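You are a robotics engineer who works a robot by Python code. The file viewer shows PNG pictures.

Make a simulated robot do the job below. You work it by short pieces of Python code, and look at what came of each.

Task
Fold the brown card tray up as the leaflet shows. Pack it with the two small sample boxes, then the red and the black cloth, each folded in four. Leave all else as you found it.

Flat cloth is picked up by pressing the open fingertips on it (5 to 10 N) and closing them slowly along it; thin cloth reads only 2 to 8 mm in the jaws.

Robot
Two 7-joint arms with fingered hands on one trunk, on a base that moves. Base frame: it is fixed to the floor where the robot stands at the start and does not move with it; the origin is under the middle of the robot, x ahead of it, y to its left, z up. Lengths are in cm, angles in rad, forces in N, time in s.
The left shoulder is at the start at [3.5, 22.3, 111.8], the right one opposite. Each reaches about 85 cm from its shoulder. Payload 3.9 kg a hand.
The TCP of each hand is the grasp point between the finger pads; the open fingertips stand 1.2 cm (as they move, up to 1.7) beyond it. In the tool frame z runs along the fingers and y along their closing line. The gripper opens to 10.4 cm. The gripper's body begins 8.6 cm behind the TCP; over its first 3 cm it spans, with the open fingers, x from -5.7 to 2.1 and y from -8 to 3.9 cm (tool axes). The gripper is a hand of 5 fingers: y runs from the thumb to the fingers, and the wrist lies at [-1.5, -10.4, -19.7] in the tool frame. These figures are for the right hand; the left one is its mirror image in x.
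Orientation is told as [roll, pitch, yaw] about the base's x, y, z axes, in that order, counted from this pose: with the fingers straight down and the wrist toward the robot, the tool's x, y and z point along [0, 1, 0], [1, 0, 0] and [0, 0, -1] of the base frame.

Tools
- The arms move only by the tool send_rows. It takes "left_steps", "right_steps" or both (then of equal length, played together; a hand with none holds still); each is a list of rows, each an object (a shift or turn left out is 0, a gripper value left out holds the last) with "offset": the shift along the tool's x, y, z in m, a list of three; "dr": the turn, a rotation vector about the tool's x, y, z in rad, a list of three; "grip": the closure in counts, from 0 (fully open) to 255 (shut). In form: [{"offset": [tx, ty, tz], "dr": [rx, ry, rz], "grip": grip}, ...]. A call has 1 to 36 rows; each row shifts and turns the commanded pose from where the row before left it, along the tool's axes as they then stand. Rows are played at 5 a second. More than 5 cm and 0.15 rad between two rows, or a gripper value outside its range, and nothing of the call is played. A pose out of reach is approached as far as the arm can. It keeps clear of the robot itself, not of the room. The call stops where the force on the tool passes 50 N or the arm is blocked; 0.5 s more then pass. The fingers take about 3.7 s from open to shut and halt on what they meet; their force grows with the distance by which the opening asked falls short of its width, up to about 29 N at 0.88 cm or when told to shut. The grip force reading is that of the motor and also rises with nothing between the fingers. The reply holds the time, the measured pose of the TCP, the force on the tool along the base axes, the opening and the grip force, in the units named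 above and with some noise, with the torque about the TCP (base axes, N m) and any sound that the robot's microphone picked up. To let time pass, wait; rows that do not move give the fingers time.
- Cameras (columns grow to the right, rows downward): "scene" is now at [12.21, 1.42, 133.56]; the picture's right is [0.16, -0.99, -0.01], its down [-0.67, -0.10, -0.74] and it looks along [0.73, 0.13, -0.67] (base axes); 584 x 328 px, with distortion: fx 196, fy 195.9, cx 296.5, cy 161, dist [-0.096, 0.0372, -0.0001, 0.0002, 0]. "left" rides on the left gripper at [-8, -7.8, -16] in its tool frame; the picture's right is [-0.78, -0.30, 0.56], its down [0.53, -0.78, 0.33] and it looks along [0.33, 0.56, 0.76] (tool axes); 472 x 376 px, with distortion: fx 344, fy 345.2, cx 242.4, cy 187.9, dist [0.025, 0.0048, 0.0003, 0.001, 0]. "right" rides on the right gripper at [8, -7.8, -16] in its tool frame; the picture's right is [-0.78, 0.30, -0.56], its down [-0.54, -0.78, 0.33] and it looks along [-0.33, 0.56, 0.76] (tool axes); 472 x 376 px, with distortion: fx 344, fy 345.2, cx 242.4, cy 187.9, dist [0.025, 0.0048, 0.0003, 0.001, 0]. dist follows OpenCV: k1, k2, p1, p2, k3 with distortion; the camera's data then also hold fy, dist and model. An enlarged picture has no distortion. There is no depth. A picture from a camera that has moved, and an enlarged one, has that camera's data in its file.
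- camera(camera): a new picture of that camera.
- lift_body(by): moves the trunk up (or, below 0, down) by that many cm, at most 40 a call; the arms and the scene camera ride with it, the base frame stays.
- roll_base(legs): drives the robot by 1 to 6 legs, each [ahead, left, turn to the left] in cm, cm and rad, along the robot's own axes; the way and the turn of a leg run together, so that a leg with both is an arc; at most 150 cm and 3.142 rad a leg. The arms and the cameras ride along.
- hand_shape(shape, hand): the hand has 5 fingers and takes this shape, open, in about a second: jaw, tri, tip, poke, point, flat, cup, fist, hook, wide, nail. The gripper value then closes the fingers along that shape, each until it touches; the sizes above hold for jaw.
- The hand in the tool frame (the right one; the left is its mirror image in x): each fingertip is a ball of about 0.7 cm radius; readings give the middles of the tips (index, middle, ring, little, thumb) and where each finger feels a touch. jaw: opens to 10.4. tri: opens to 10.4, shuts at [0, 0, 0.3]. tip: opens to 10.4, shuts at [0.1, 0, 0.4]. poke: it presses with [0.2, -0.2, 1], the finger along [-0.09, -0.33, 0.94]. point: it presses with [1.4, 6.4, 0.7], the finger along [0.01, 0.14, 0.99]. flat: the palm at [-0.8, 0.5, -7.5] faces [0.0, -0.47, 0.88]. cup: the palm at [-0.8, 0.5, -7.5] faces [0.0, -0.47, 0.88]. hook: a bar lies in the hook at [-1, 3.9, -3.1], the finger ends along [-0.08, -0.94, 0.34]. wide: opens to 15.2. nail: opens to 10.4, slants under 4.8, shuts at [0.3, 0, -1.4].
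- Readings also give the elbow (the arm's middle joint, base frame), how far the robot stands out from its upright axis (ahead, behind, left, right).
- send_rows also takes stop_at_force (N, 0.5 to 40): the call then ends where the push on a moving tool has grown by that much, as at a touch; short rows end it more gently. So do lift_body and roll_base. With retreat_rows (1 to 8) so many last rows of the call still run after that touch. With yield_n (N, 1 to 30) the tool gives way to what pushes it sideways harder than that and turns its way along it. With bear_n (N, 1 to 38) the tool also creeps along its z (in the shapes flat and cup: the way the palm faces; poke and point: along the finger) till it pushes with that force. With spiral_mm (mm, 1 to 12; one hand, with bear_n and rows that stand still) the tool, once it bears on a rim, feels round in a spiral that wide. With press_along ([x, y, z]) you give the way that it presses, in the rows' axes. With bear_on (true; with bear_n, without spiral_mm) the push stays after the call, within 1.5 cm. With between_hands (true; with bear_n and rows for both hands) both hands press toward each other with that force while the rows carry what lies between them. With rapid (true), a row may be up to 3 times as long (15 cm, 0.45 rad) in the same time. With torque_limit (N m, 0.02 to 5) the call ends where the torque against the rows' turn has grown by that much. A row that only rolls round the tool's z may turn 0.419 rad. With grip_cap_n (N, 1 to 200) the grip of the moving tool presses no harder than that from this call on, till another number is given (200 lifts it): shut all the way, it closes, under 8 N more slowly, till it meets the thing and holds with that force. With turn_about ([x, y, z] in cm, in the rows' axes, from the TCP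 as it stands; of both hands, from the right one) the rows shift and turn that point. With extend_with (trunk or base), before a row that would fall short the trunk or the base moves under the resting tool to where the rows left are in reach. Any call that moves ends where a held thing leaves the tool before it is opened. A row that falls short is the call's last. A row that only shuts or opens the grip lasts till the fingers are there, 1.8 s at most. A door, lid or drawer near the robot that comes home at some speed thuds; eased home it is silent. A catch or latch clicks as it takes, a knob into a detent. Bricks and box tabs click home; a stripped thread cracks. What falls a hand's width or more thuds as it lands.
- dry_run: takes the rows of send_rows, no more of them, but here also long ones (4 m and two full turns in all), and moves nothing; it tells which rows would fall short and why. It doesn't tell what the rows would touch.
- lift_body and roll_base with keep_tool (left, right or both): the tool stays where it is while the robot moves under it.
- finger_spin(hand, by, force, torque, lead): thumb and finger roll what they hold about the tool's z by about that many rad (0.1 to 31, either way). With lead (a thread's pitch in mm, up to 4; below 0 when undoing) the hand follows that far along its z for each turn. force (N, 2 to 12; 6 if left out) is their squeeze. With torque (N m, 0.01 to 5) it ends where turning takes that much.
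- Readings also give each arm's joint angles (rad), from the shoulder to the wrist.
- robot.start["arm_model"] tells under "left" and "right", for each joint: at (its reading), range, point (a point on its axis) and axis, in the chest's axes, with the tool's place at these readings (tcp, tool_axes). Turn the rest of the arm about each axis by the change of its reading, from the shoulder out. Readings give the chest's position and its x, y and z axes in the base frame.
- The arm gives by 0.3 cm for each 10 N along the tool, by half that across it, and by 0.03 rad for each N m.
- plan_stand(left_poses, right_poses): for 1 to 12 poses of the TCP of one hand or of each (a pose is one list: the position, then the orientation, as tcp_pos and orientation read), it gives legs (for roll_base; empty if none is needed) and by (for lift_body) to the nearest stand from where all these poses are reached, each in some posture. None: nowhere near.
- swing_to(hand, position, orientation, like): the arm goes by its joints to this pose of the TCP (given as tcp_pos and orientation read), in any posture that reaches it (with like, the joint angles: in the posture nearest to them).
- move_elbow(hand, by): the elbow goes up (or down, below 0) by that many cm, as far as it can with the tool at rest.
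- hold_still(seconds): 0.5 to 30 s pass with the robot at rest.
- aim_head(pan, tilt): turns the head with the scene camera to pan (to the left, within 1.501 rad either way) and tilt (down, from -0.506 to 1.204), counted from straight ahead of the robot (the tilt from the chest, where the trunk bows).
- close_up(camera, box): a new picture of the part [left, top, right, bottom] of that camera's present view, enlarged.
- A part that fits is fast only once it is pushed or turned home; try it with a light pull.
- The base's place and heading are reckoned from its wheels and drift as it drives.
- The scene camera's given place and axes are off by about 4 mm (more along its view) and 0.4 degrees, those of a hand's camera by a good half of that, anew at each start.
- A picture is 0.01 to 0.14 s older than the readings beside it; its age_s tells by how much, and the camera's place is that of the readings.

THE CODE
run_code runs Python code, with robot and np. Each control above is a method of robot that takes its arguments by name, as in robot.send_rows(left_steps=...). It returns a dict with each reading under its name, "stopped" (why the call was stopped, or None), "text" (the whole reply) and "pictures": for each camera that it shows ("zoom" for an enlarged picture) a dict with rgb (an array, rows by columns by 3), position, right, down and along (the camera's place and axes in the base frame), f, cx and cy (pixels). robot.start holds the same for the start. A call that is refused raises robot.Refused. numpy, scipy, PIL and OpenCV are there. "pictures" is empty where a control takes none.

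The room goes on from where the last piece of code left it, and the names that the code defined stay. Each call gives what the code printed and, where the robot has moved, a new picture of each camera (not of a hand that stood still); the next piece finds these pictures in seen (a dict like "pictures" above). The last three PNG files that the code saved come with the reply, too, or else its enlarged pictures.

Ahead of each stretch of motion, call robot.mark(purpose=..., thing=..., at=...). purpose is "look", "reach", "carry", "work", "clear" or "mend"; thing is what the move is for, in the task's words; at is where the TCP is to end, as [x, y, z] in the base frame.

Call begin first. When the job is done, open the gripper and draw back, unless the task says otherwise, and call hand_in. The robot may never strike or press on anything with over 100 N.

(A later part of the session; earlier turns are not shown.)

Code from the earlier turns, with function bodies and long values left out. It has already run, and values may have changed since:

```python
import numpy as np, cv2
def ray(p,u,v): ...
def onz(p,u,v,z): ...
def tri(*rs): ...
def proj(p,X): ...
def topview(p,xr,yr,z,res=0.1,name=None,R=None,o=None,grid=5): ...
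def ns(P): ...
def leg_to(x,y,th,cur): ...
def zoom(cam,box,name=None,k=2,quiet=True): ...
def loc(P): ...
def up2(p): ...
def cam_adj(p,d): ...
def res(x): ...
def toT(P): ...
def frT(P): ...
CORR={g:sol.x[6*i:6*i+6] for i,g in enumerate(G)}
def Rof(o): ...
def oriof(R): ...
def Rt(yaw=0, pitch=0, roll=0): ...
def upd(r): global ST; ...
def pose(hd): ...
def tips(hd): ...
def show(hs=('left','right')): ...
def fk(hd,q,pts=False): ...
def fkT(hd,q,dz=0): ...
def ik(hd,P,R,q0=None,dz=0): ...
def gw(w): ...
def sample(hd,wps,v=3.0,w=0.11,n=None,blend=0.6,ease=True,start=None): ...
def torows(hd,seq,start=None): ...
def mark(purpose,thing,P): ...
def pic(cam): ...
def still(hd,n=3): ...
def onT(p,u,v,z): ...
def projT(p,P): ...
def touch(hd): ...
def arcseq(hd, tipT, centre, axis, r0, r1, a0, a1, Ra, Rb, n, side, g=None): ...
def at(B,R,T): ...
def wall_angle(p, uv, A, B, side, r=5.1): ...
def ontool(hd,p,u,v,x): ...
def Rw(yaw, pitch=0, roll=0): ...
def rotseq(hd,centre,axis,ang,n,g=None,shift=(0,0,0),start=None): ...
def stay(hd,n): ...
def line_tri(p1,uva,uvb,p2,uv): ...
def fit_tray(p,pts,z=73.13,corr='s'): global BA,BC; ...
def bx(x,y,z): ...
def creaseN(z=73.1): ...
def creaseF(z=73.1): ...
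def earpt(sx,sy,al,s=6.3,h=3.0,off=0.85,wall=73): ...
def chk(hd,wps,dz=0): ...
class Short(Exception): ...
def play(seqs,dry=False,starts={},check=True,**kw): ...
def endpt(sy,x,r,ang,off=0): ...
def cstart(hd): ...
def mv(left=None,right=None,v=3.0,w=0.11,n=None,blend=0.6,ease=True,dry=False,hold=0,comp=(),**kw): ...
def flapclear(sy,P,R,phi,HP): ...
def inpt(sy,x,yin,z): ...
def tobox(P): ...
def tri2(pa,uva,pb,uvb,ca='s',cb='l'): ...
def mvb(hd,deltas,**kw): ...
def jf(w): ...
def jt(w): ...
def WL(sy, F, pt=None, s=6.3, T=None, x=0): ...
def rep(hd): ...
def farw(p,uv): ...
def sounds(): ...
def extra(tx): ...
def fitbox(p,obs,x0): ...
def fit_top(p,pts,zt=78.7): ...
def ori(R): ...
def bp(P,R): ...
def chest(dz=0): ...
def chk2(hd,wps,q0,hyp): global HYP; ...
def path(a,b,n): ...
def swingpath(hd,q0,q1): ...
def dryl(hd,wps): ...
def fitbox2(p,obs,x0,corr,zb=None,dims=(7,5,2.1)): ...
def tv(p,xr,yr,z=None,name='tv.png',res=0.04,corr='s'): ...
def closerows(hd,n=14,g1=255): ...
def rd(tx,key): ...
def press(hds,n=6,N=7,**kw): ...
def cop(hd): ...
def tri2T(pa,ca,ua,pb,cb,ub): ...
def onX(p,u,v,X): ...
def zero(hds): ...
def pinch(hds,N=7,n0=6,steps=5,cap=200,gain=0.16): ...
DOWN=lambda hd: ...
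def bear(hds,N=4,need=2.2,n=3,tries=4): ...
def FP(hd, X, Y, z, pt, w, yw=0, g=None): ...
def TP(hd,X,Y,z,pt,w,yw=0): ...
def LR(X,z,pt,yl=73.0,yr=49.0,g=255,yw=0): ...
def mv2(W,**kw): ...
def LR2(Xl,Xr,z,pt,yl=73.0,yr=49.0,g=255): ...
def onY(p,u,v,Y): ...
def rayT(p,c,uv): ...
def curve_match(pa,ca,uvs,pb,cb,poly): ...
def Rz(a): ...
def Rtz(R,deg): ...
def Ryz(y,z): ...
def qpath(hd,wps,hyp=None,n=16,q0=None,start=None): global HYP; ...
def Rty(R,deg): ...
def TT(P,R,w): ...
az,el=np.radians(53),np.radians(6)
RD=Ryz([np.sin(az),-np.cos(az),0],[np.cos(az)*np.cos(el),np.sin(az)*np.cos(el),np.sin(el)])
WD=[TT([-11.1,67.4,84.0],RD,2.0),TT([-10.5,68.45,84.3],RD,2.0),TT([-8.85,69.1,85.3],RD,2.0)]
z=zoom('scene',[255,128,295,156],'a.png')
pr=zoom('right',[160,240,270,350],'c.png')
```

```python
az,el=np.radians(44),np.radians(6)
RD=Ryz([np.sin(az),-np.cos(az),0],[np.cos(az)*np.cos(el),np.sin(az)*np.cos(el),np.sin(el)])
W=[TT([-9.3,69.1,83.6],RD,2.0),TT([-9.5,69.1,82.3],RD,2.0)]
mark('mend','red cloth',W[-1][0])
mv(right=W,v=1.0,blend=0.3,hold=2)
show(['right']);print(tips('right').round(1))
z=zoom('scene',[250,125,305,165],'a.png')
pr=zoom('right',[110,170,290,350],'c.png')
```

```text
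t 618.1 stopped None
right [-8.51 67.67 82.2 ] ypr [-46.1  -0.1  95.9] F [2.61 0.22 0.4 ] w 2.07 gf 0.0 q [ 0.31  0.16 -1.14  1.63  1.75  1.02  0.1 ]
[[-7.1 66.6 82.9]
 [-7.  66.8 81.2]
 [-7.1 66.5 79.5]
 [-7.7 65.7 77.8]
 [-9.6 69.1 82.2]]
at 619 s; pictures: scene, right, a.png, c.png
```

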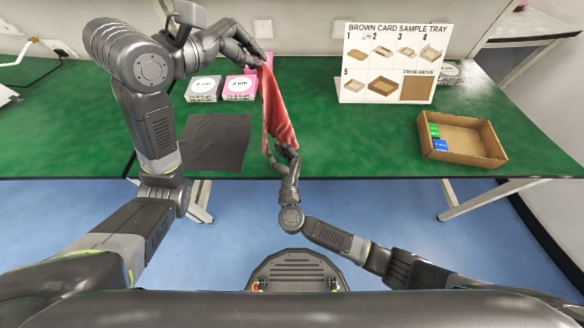

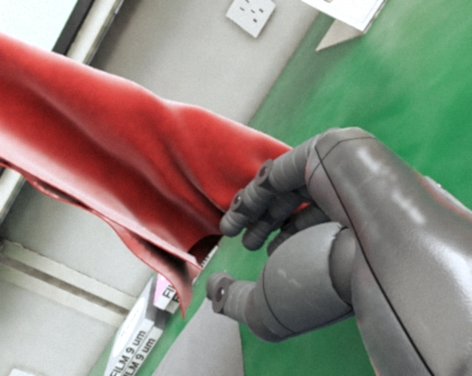

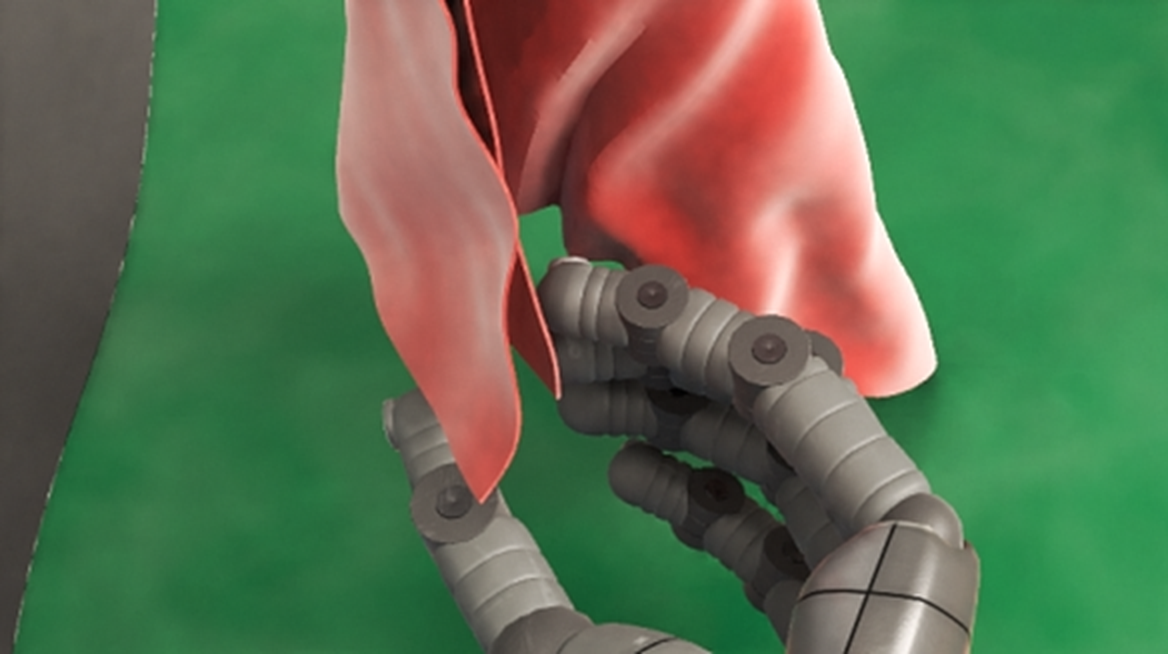

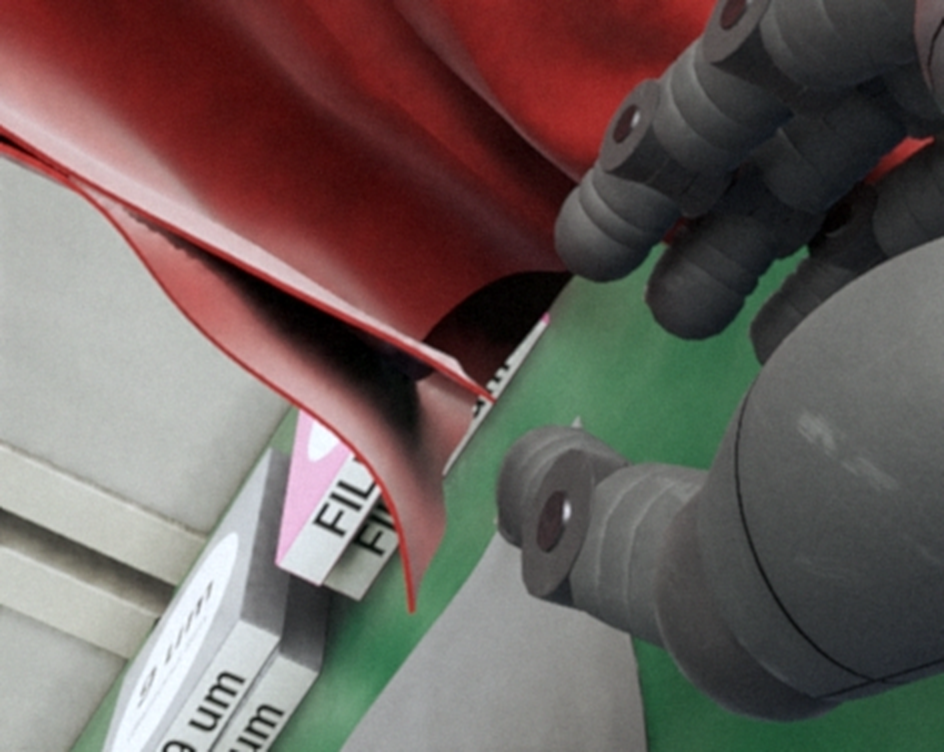

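```python
z=zoom('scene',[250,125,305,165],'a.png')
pr=zoom('right',[110,170,290,350],'c.png')
import time;time.sleep(0.4)
zb=zoom('scene',[250,125,305,165],'b.png')
```

```text
at 620 s; pictures: a.png, c.png, b.png
```

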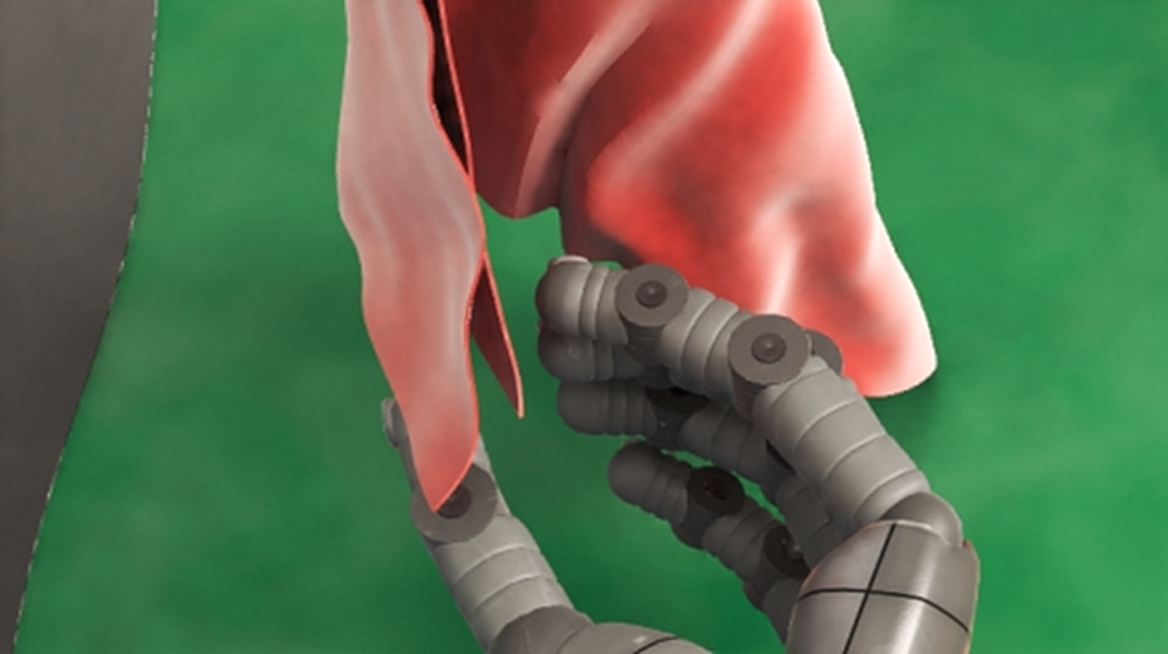

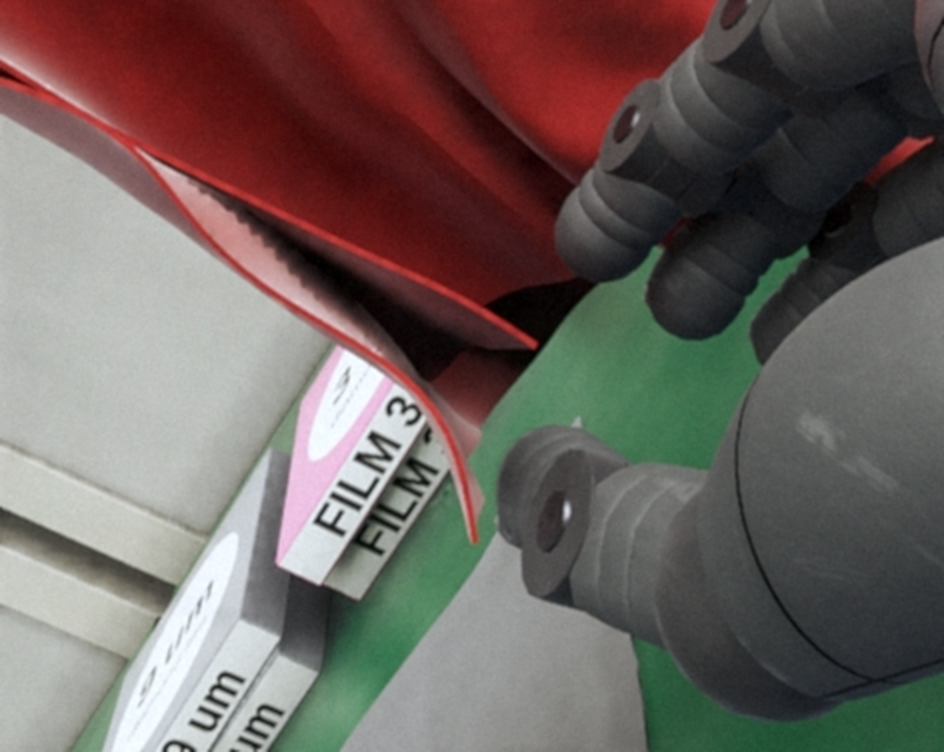

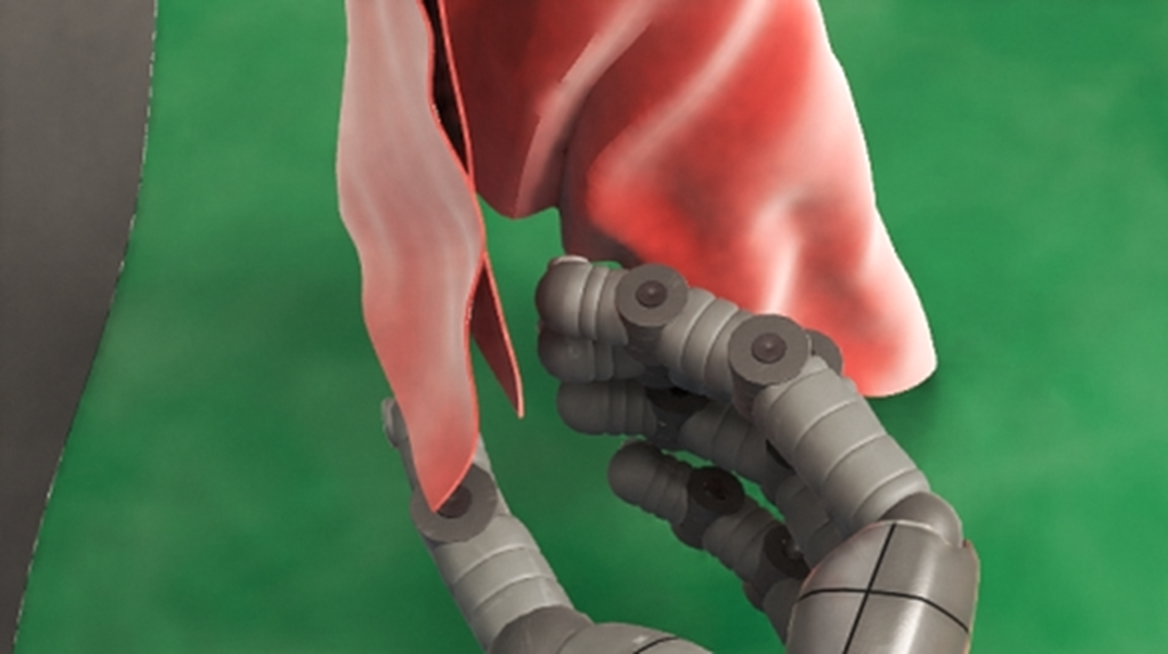

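```python
print('D',tri2T(z,'s',(522,417),pr,'r',(537,346)),'B',tri2T(z,'s',(434,513),pr,'r',(475,542)))
upd(robot.hold_still(seconds=2))
z=zoom('scene',[250,125,305,165],'a.png')
pr=zoom('right',[110,170,290,350],'c.png')
zb=zoom('scene',[250,125,305,165],'b.png')
```

```text
D (array([-10.82,  67.2 ,  84.14]), 0.04) B (array([-12.9 ,  68.6 ,  84.17]), 0.01)
at 622 s; pictures: scene, a.png, c.png, b.png
```

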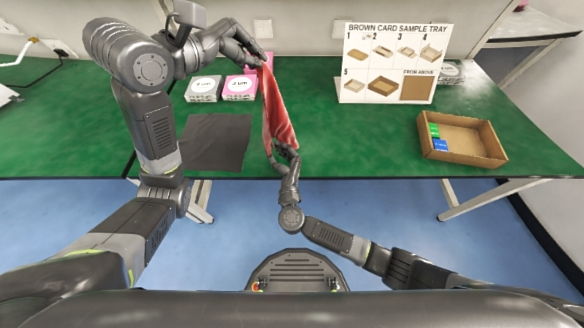

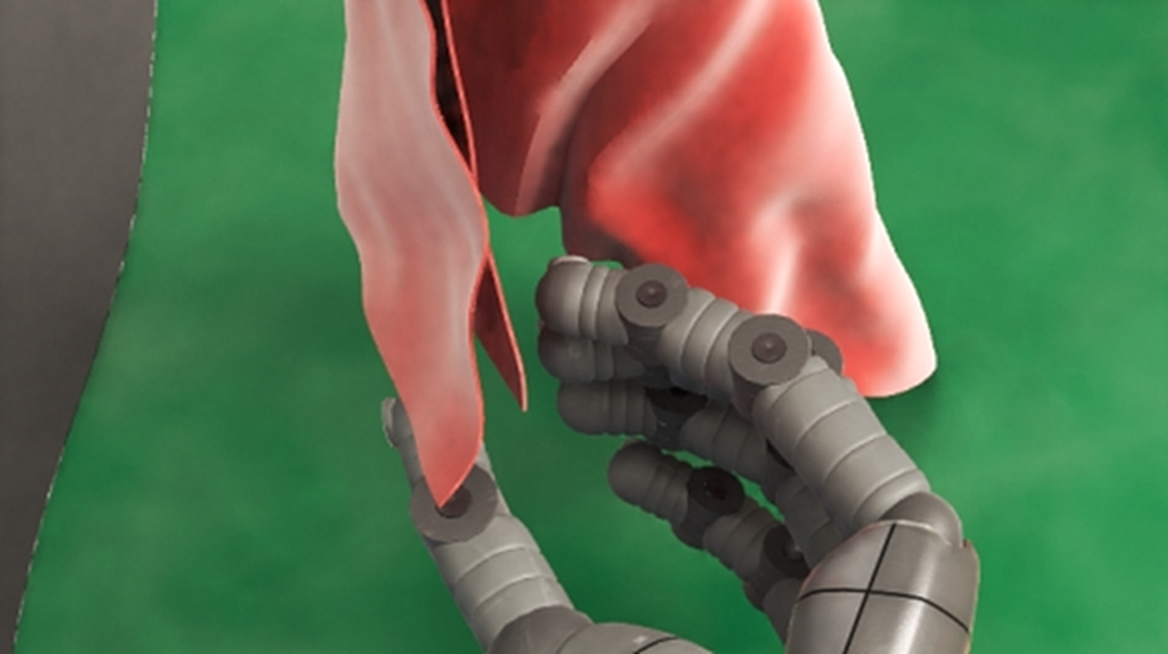

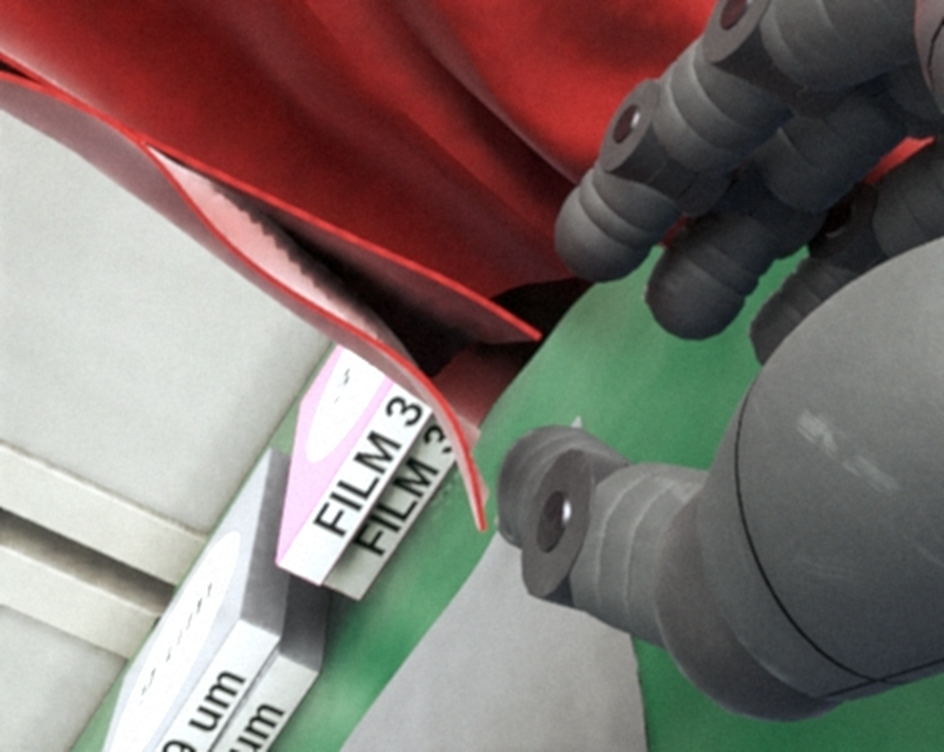

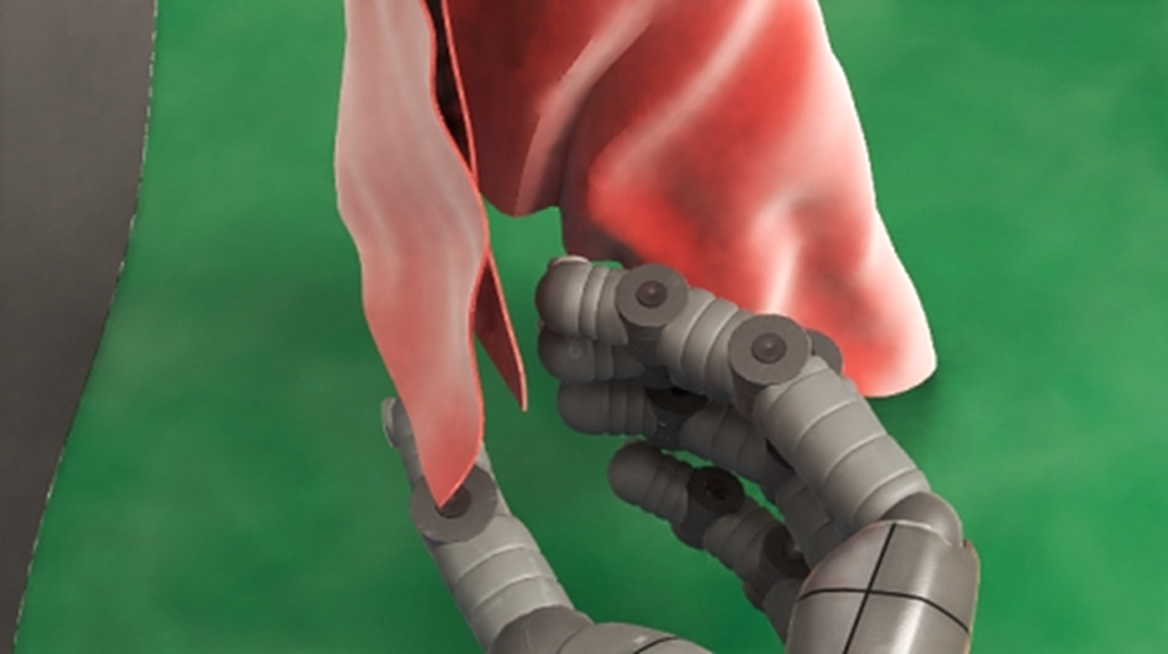

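```python
W=[TT([-9.5,68.8,82.6],RD,2.0),TT([-9.5,68.8,85.7],RD,2.0)]
mv(right=W,v=0.9,blend=0.2,hold=1)
show(['right']);print(tips('right').round(1))
z=zoom('scene',[250,120,305,160],'a.png')
pr=zoom('right',[110,170,290,350],'c.png')
```

```text
t 623.1 stopped None
right [-8.51 67.33 85.7 ] ypr [-45.6   0.2  96.2] F [2.68 0.15 0.3 ] w 2.07 gf 0.0 q [ 0.31  0.18 -1.11  1.75  1.83  1.   -0.02]
[[-7.1 66.3 86.4]
 [-7.  66.5 84.7]
 [-7.  66.2 83. ]
 [-7.7 65.4 81.3]
 [-9.6 68.8 85.7]]
at 624 s; pictures: scene, right, a.png, c.png
```

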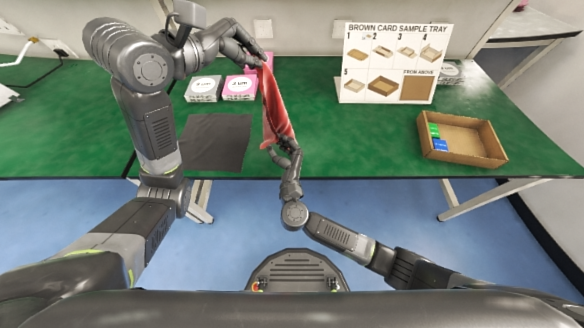

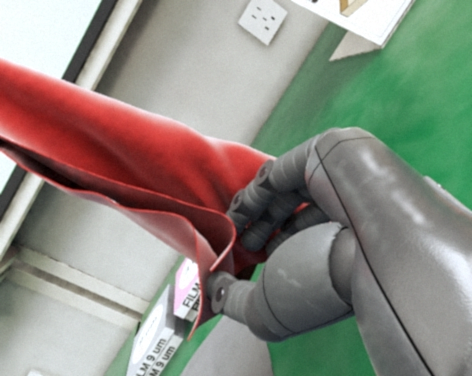

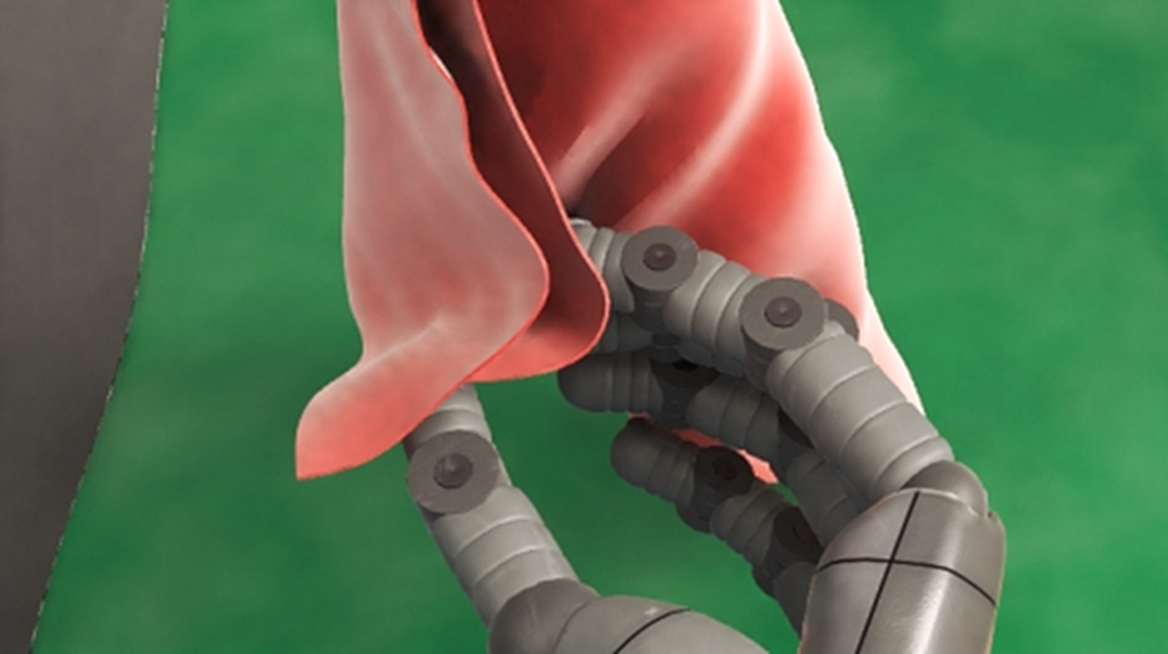

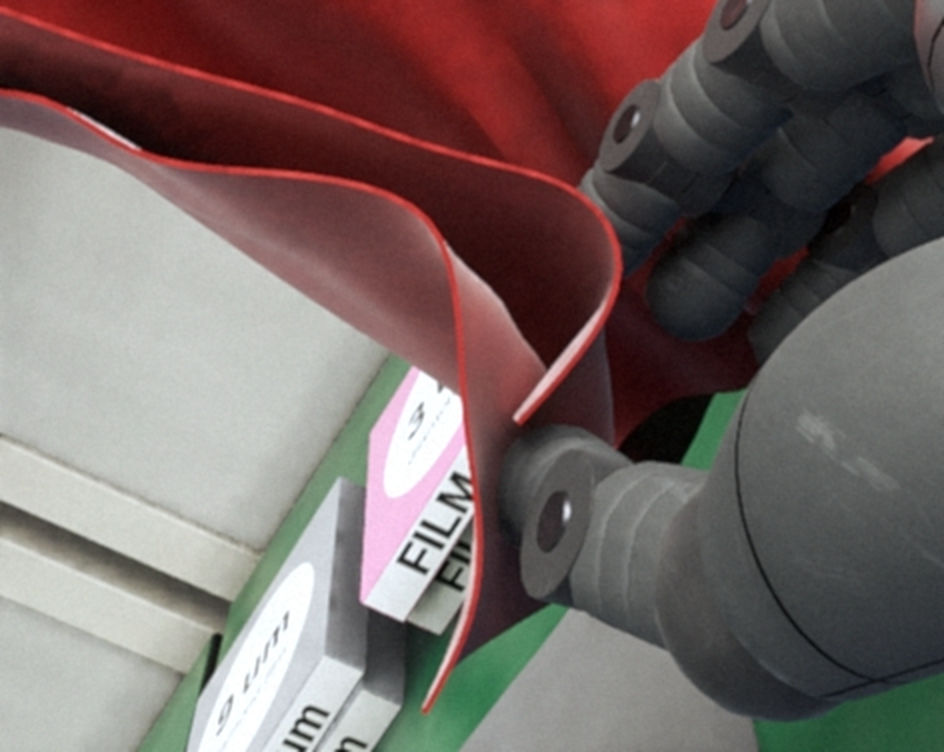

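```python
W=[TT([-9.7,69.5,84.2],RD,2.2),TT([-9.8,69.8,82.4],RD,2.4)]
mv(right=W,v=0.9,blend=0.2,hold=6)
show(['right']);print(tips('right').round(1))
z=zoom('scene',[250,122,305,162],'a.png')
pr=zoom('right',[110,170,290,350],'c.png')
```

```text
t 626.2 stopped None
right [-8.59 68.11 82.34] ypr [-46.1  -0.2  95.7] F [2.61 0.22 0.3 ] w 2.38 gf 0.0 q [ 0.31  0.15 -1.15  1.63  1.75  1.02  0.09]
[[-7.1 67.  83. ]
 [-6.9 67.1 81.3]
 [-7.  66.8 79.6]
 [-7.7 66.  77.9]
 [-9.8 69.8 82.3]]
at 626 s; pictures: scene, right, a.png, c.png
```

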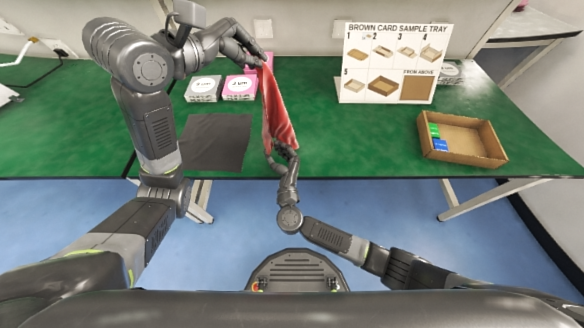

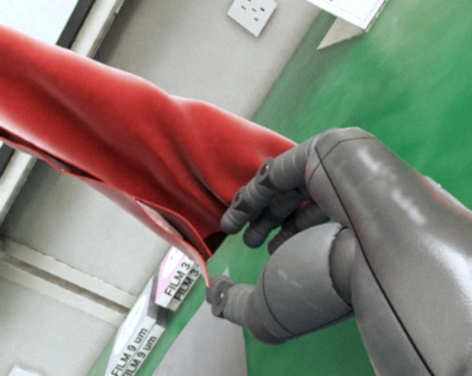

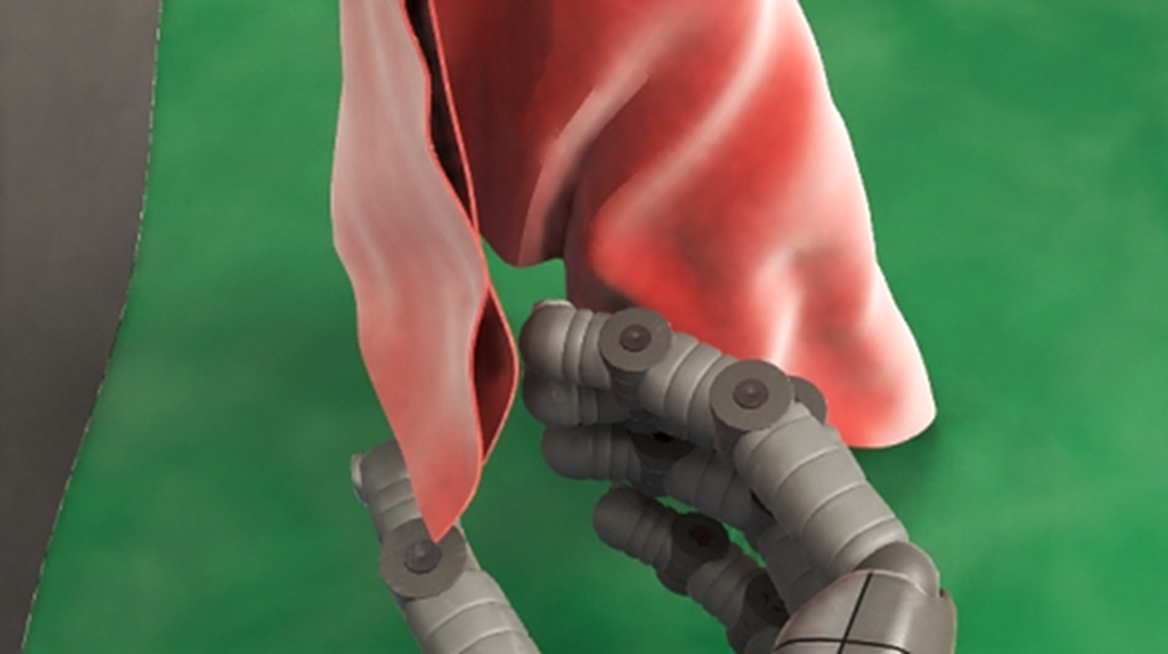

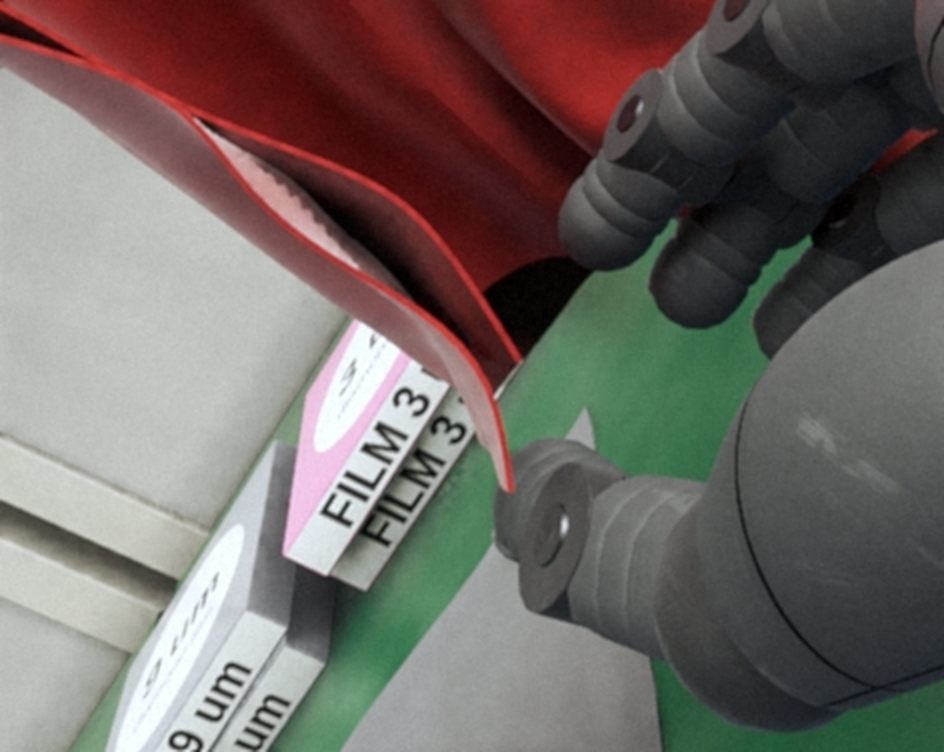

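```python
upd(robot.hold_still(seconds=0.8))
z=zoom('scene',[250,122,305,162],'a.png')
pr=zoom('right',[110,170,290,350],'c.png')
```

```text
at 627 s; pictures: scene, a.png, c.png
```

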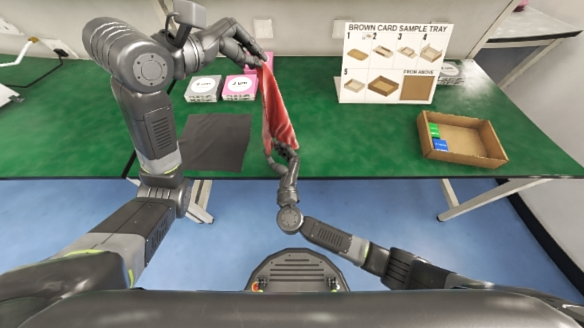

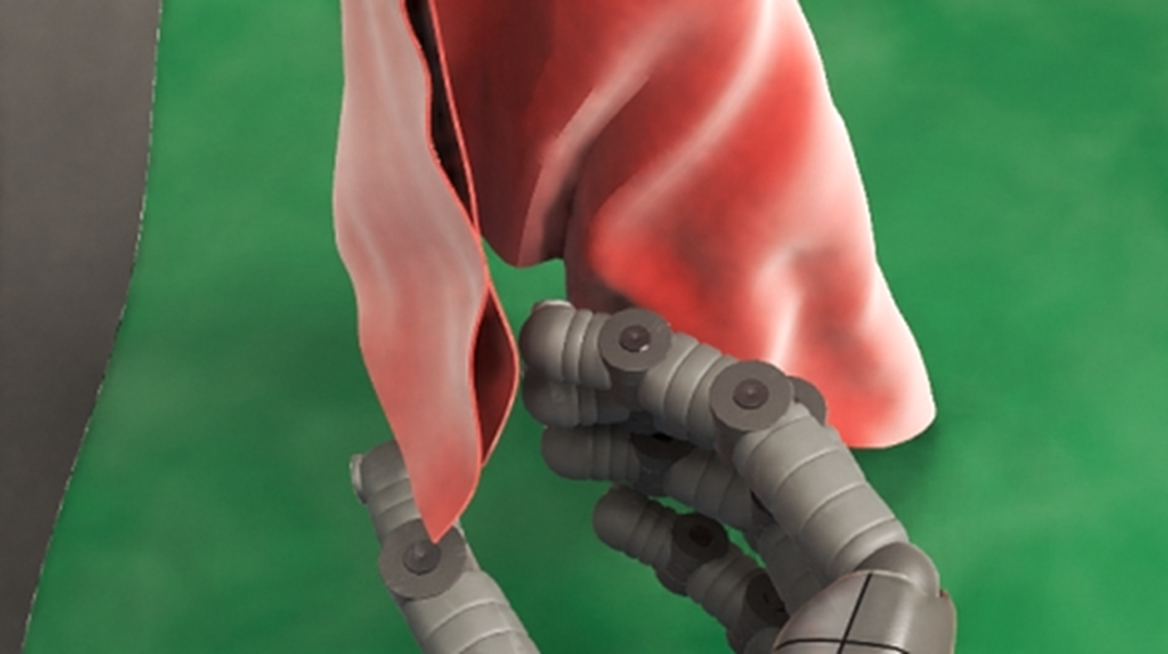

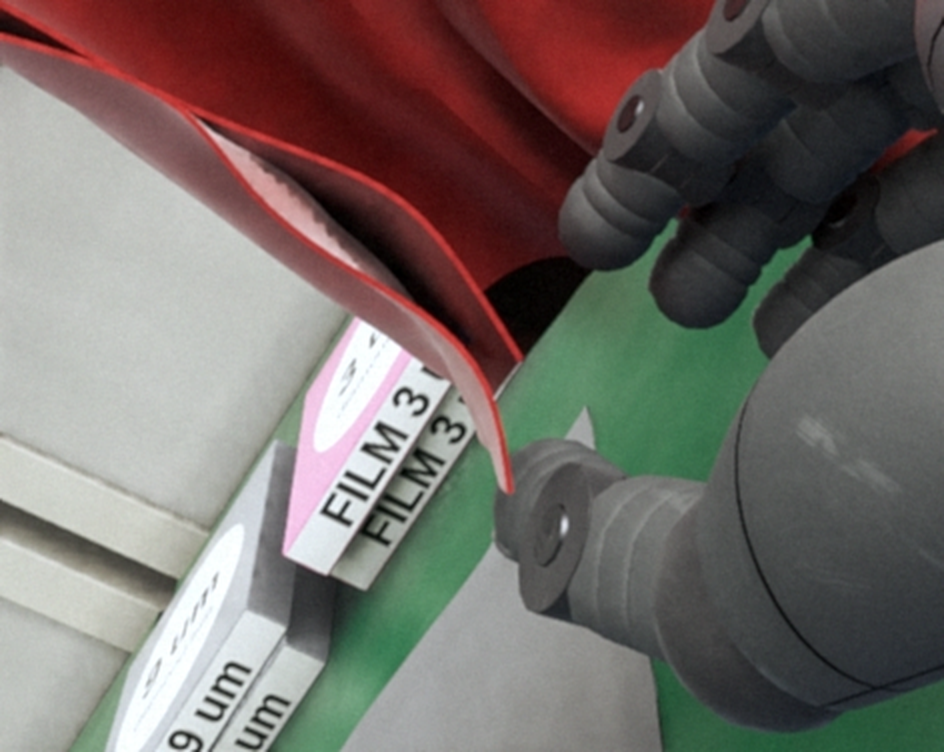

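```python
print('B',tri2T(z,'s',(437,542),pr,'r',(512,492)))
print('D',tri2T(z,'s',(479,472),pr,'r',(522,362)))
print('DA');_=curve_match(z,'s',[(497,432),(517,370),(505,315),(480,245),(463,160)],pr,'r',[(522,362),(480,300),(440,245),(390,192),(320,165),(200,117),(100,62),(0,5)])
print('BA');_=curve_match(z,'s',[(465,505),(480,455),(470,390),(480,310),(475,240),(445,175)],pr,'r',[(512,492),(500,415),(470,355),(420,310),(340,262),(260,195),(190,112),(100,70),(0,35)])
```

```text
B (array([-12.44,  68.62,  84.08]), 0.03)
D (array([-11.07,  67.89,  84.34]), 0.02)
DA
(497, 432) [474. 292.] (array([-10.8 ,  67.52,  85.18]), 0.0)
(517, 370) [96. 60.] (array([-12.87,  66.55,  89.77]), 0.0)
(505, 315) [8. 9.] (array([-12.45,  66.68,  90.67]), 0.0)
(480, 245) [34. 24.] (array([-10.93,  67.2 ,  90.59]), 0.0)
(463, 160) [ 9. 10.] (array([-9.52, 67.59, 91.04]), 0.07)
BA
(465, 505) [494. 402.] (array([-12.01,  68.06,  84.64]), 0.0)
(480, 455) [428. 318.] (array([-11.64,  67.71,  85.65]), 0.0)
(470, 390) [326. 250.] (array([-11.13,  67.78,  86.89]), 0.0)
(480, 310) [212. 138.] (array([-10.63,  67.46,  88.49]), 0.0)
(475, 240) [131.  85.] (array([-9.97, 67.53, 89.52]), 0.06)
(445, 175) [138.  88.] (array([-8.49, 68.09, 89.49]), 0.0)
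at 627 s; pictures: none, as the robot has not moved
```

```python
W=[TT([-9.8,69.6,82.45],RD,2.4),TT([-9.8,69.7,83.25],RD,2.4),TT([-10.0,70.9,84.1],RD,3.4),TT([-10.2,71.7,85.6],RD,4.2)]
mark('mend','red cloth',W[-1][0])
mv(right=W,v=0.7,blend=0.2,hold=2)
show(['right']);print(tips('right').round(1))
z=zoom('scene',[244,120,299,160],'a.png')
pr=zoom('right',[110,170,290,350],'c.png')
```

```text
t 628.9 stopped None
right [-8.4  69.44 85.56] ypr [-46.1   0.2  96. ] F [2.46 0.35 0.3 ] w 4.18 gf 0.1 q [ 0.32  0.11 -1.12  1.69  1.81  1.02 -0.03]
[[ -6.2  67.6  86.2]
 [ -6.1  67.8  84.5]
 [ -6.3  67.6  82.9]
 [ -6.9  66.8  81.1]
 [-10.2  71.8  85.6]]
at 629 s; pictures: scene, right, a.png, c.png
```

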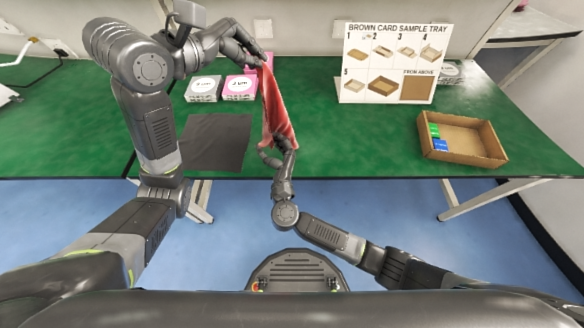

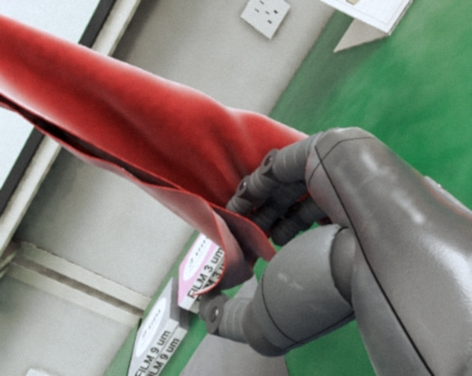

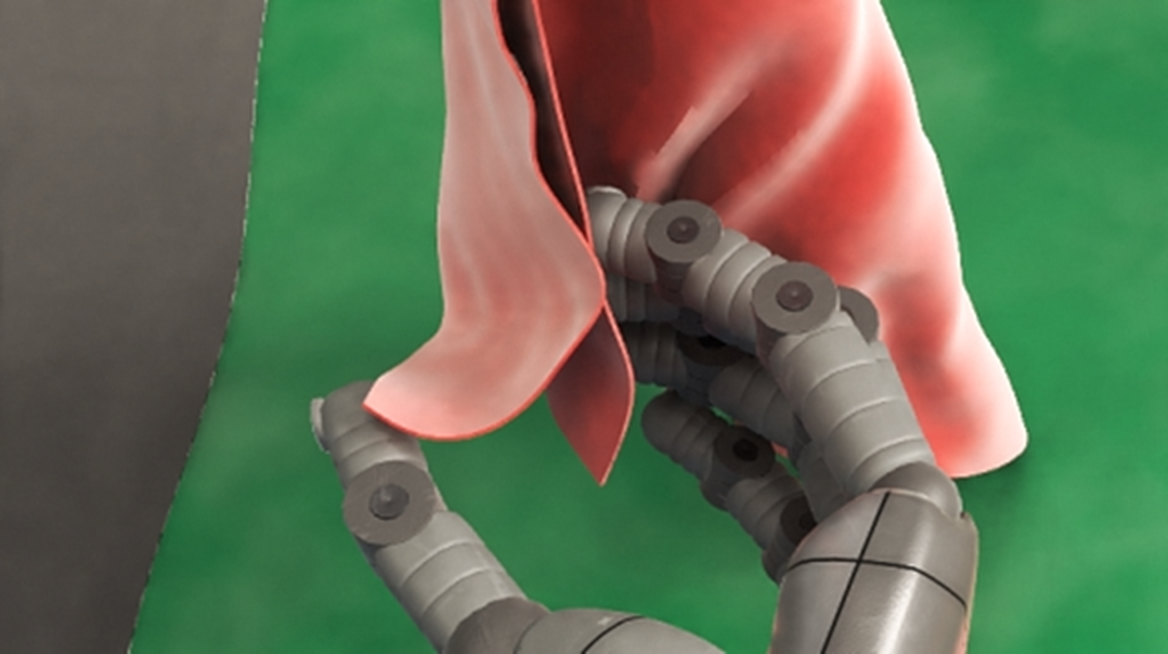

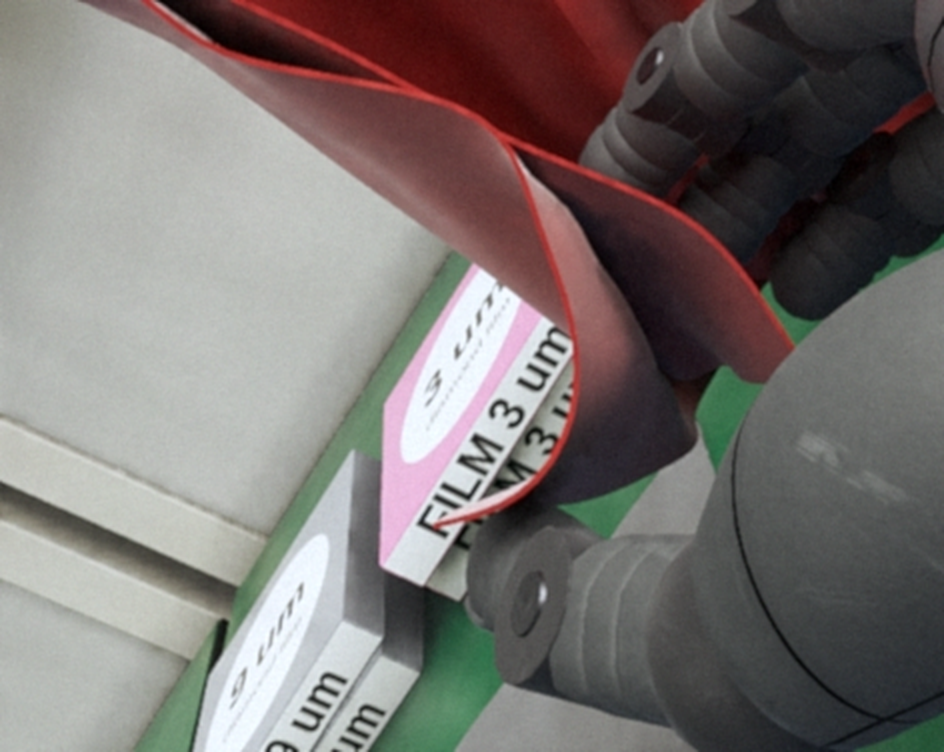

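```python
print('B',tri2T(z,'s',(363,405),pr,'r',(436,526)))
print('BA');_=curve_match(z,'s',[(420,437),(480,433),(540,395),(580,340),(604,295)],pr,'r',[(436,526),(500,508),(550,470),(575,400),(570,310),(545,230),(510,145),(440,100)])
print('BC');_=curve_match(z,'s',[(378,378),(410,355),(440,325),(440,250)],pr,'r',[(436,526),(500,512),(570,502),(640,475),(695,440),(695,410)])
print('DA');_=curve_match(z,'s',[(603,486),(620,445),(633,390),(620,335)],pr,'r',[(830,400),(795,350),(740,270),(690,215),(600,175),(510,140)])
print('DC');_=curve_match(z,'s',[(590,470),(570,440),(550,400)],pr,'r',[(830,400),(765,385),(720,367),(680,380)])
```

```text
B (array([-11.17,  71.24,  87.46]), 0.01)
BA
(420, 437) [518. 495.] (array([-11.51,  70.3 ,  86.99]), 0.0)
(480, 433) [569. 418.] (array([-11.41,  69.28,  86.95]), 0.0)
(540, 395) [566. 296.] (array([-11.12,  68.17,  87.66]), 0.0)
(580, 340) [525. 183.] (array([-10.67,  67.4 ,  88.62]), 0.0)
(604, 295) [451. 107.] (array([-10.65,  66.97,  89.77]), 0.1)
BC
(378, 378) [522. 509.] (array([-9.58, 71.38, 86.14]), 0.0)
(410, 355) [624. 481.] (array([-7.74, 71.25, 84.44]), 0.0)
(440, 325) [685. 446.] (array([-6.06, 71.03, 83.22]), 0.0)
(440, 250) [695. 411.] (array([-3.36, 71.43, 82.22]), 0.0)
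DA
(603, 486) [788. 340.] (array([-11.36,  67.32,  85.3 ]), 0.0)
(620, 445) [737. 266.] (array([-11.11,  66.94,  86.19]), 0.0)
(633, 390) [692. 217.] (array([-10.29,  66.8 ,  86.68]), 0.09)
(620, 335) [691. 216.] (array([-8.61, 67.19, 86.11]), 0.08)
DC
(590, 470) [830. 400.] (array([-9.95, 67.96, 83.75]), 0.15)
(570, 440) [830. 400.] (array([-8.74, 68.41, 83.09]), 0.07)
(550, 400) [830. 400.] (array([-7.12, 68.96, 82.22]), 0.01)
at 629 s; pictures: none, as the robot has not moved
```

```python
print(onT(cam_adj(z,CORR['s']),603,486,84.3))
W=[TT([-10.1,69.3,85.6],RD,2.4)]
mv(right=W,v=0.7,blend=0.2,hold=2)
show(['right']);print(tips('right').round(1))
z=zoom('scene',[250,120,305,160],'a.png')
pr=zoom('right',[130,170,310,350],'c.png')
```

```text
[-10.65  67.47  84.3 ]
t 631.0 stopped None
right [-8.98 67.65 85.55] ypr [-46.1   0.2  96. ] F [2.61 0.22 0.2 ] w 1.67 gf 1.2 q [ 0.3   0.16 -1.11  1.75  1.82  1.01 -0.03]
[[-7.7 66.8 86.2]
 [-7.5 66.7 84.5]
 [-7.9 66.9 82.9]
 [-8.6 66.1 81.2]
 [-9.7 68.7 85.6]]
at 631 s; pictures: scene, right, a.png, c.png
```

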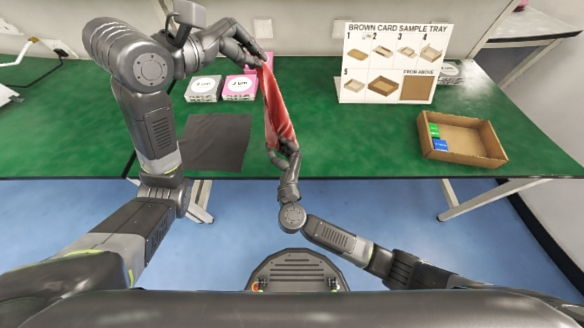

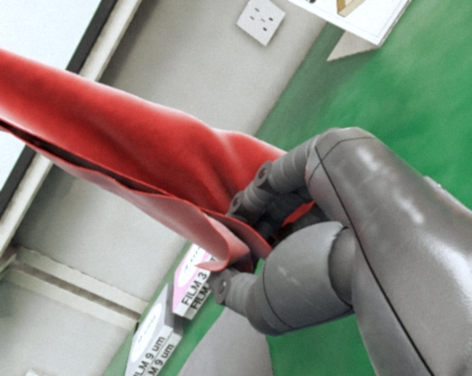

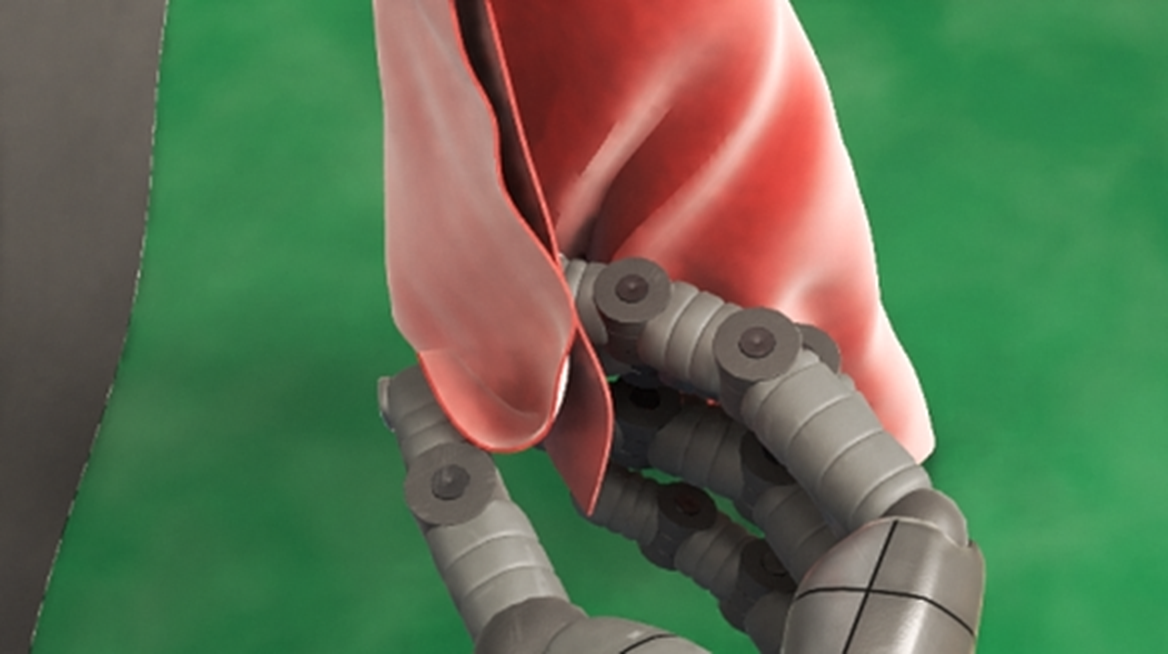

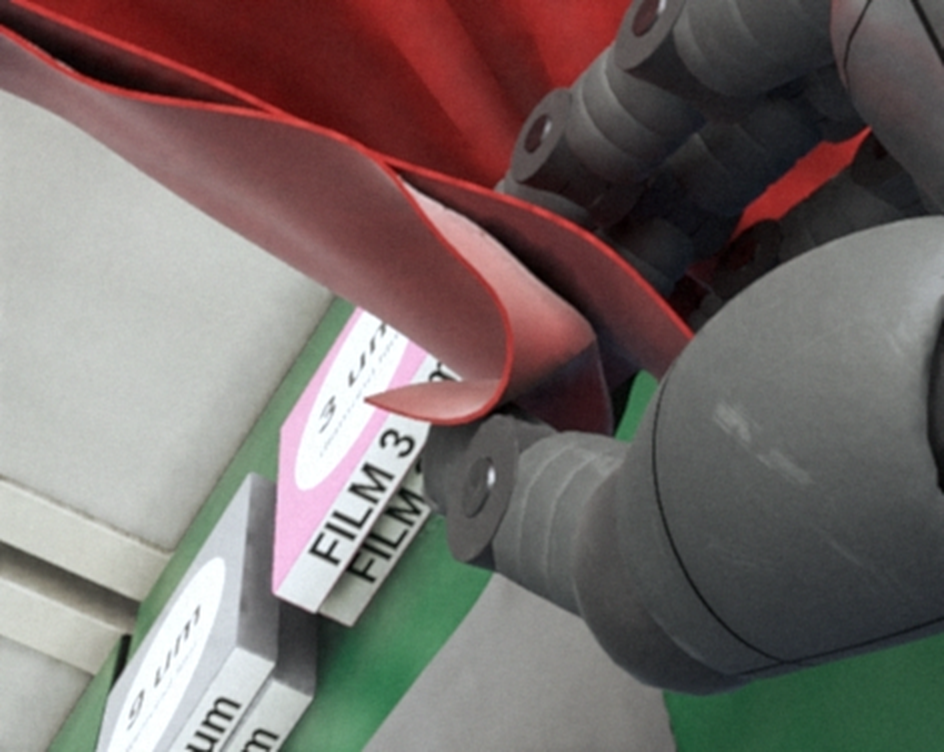

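```python
W=[TT([-11.0,69.6,85.0],RD,3.0),TT([-13.6,68.6,83.8],RD,3.0)]
mv(right=W,v=1.2,blend=0.3,hold=8)
show(['right']);print(tips('right').round(1))
z=zoom('scene',[250,122,305,162],'a.png')
pr=zoom('right',[110,150,310,350],'c.png')
```

```text
t 634.1 stopped None
right [-12.19  66.74  83.78] ypr [-45.6  -0.1  96.4] F [2.75 0.22 0.2 ] w 3.08 gf 0.1 q [ 0.24  0.22 -1.16  1.78  1.74  1.05  0.04]
[[-10.4  65.5  84.4]
 [-10.3  65.6  82.7]
 [-10.5  65.4  81.1]
 [-11.   64.5  79.5]
 [-13.6  68.4  83.8]]
at 635 s; pictures: scene, right, a.png, c.png
```

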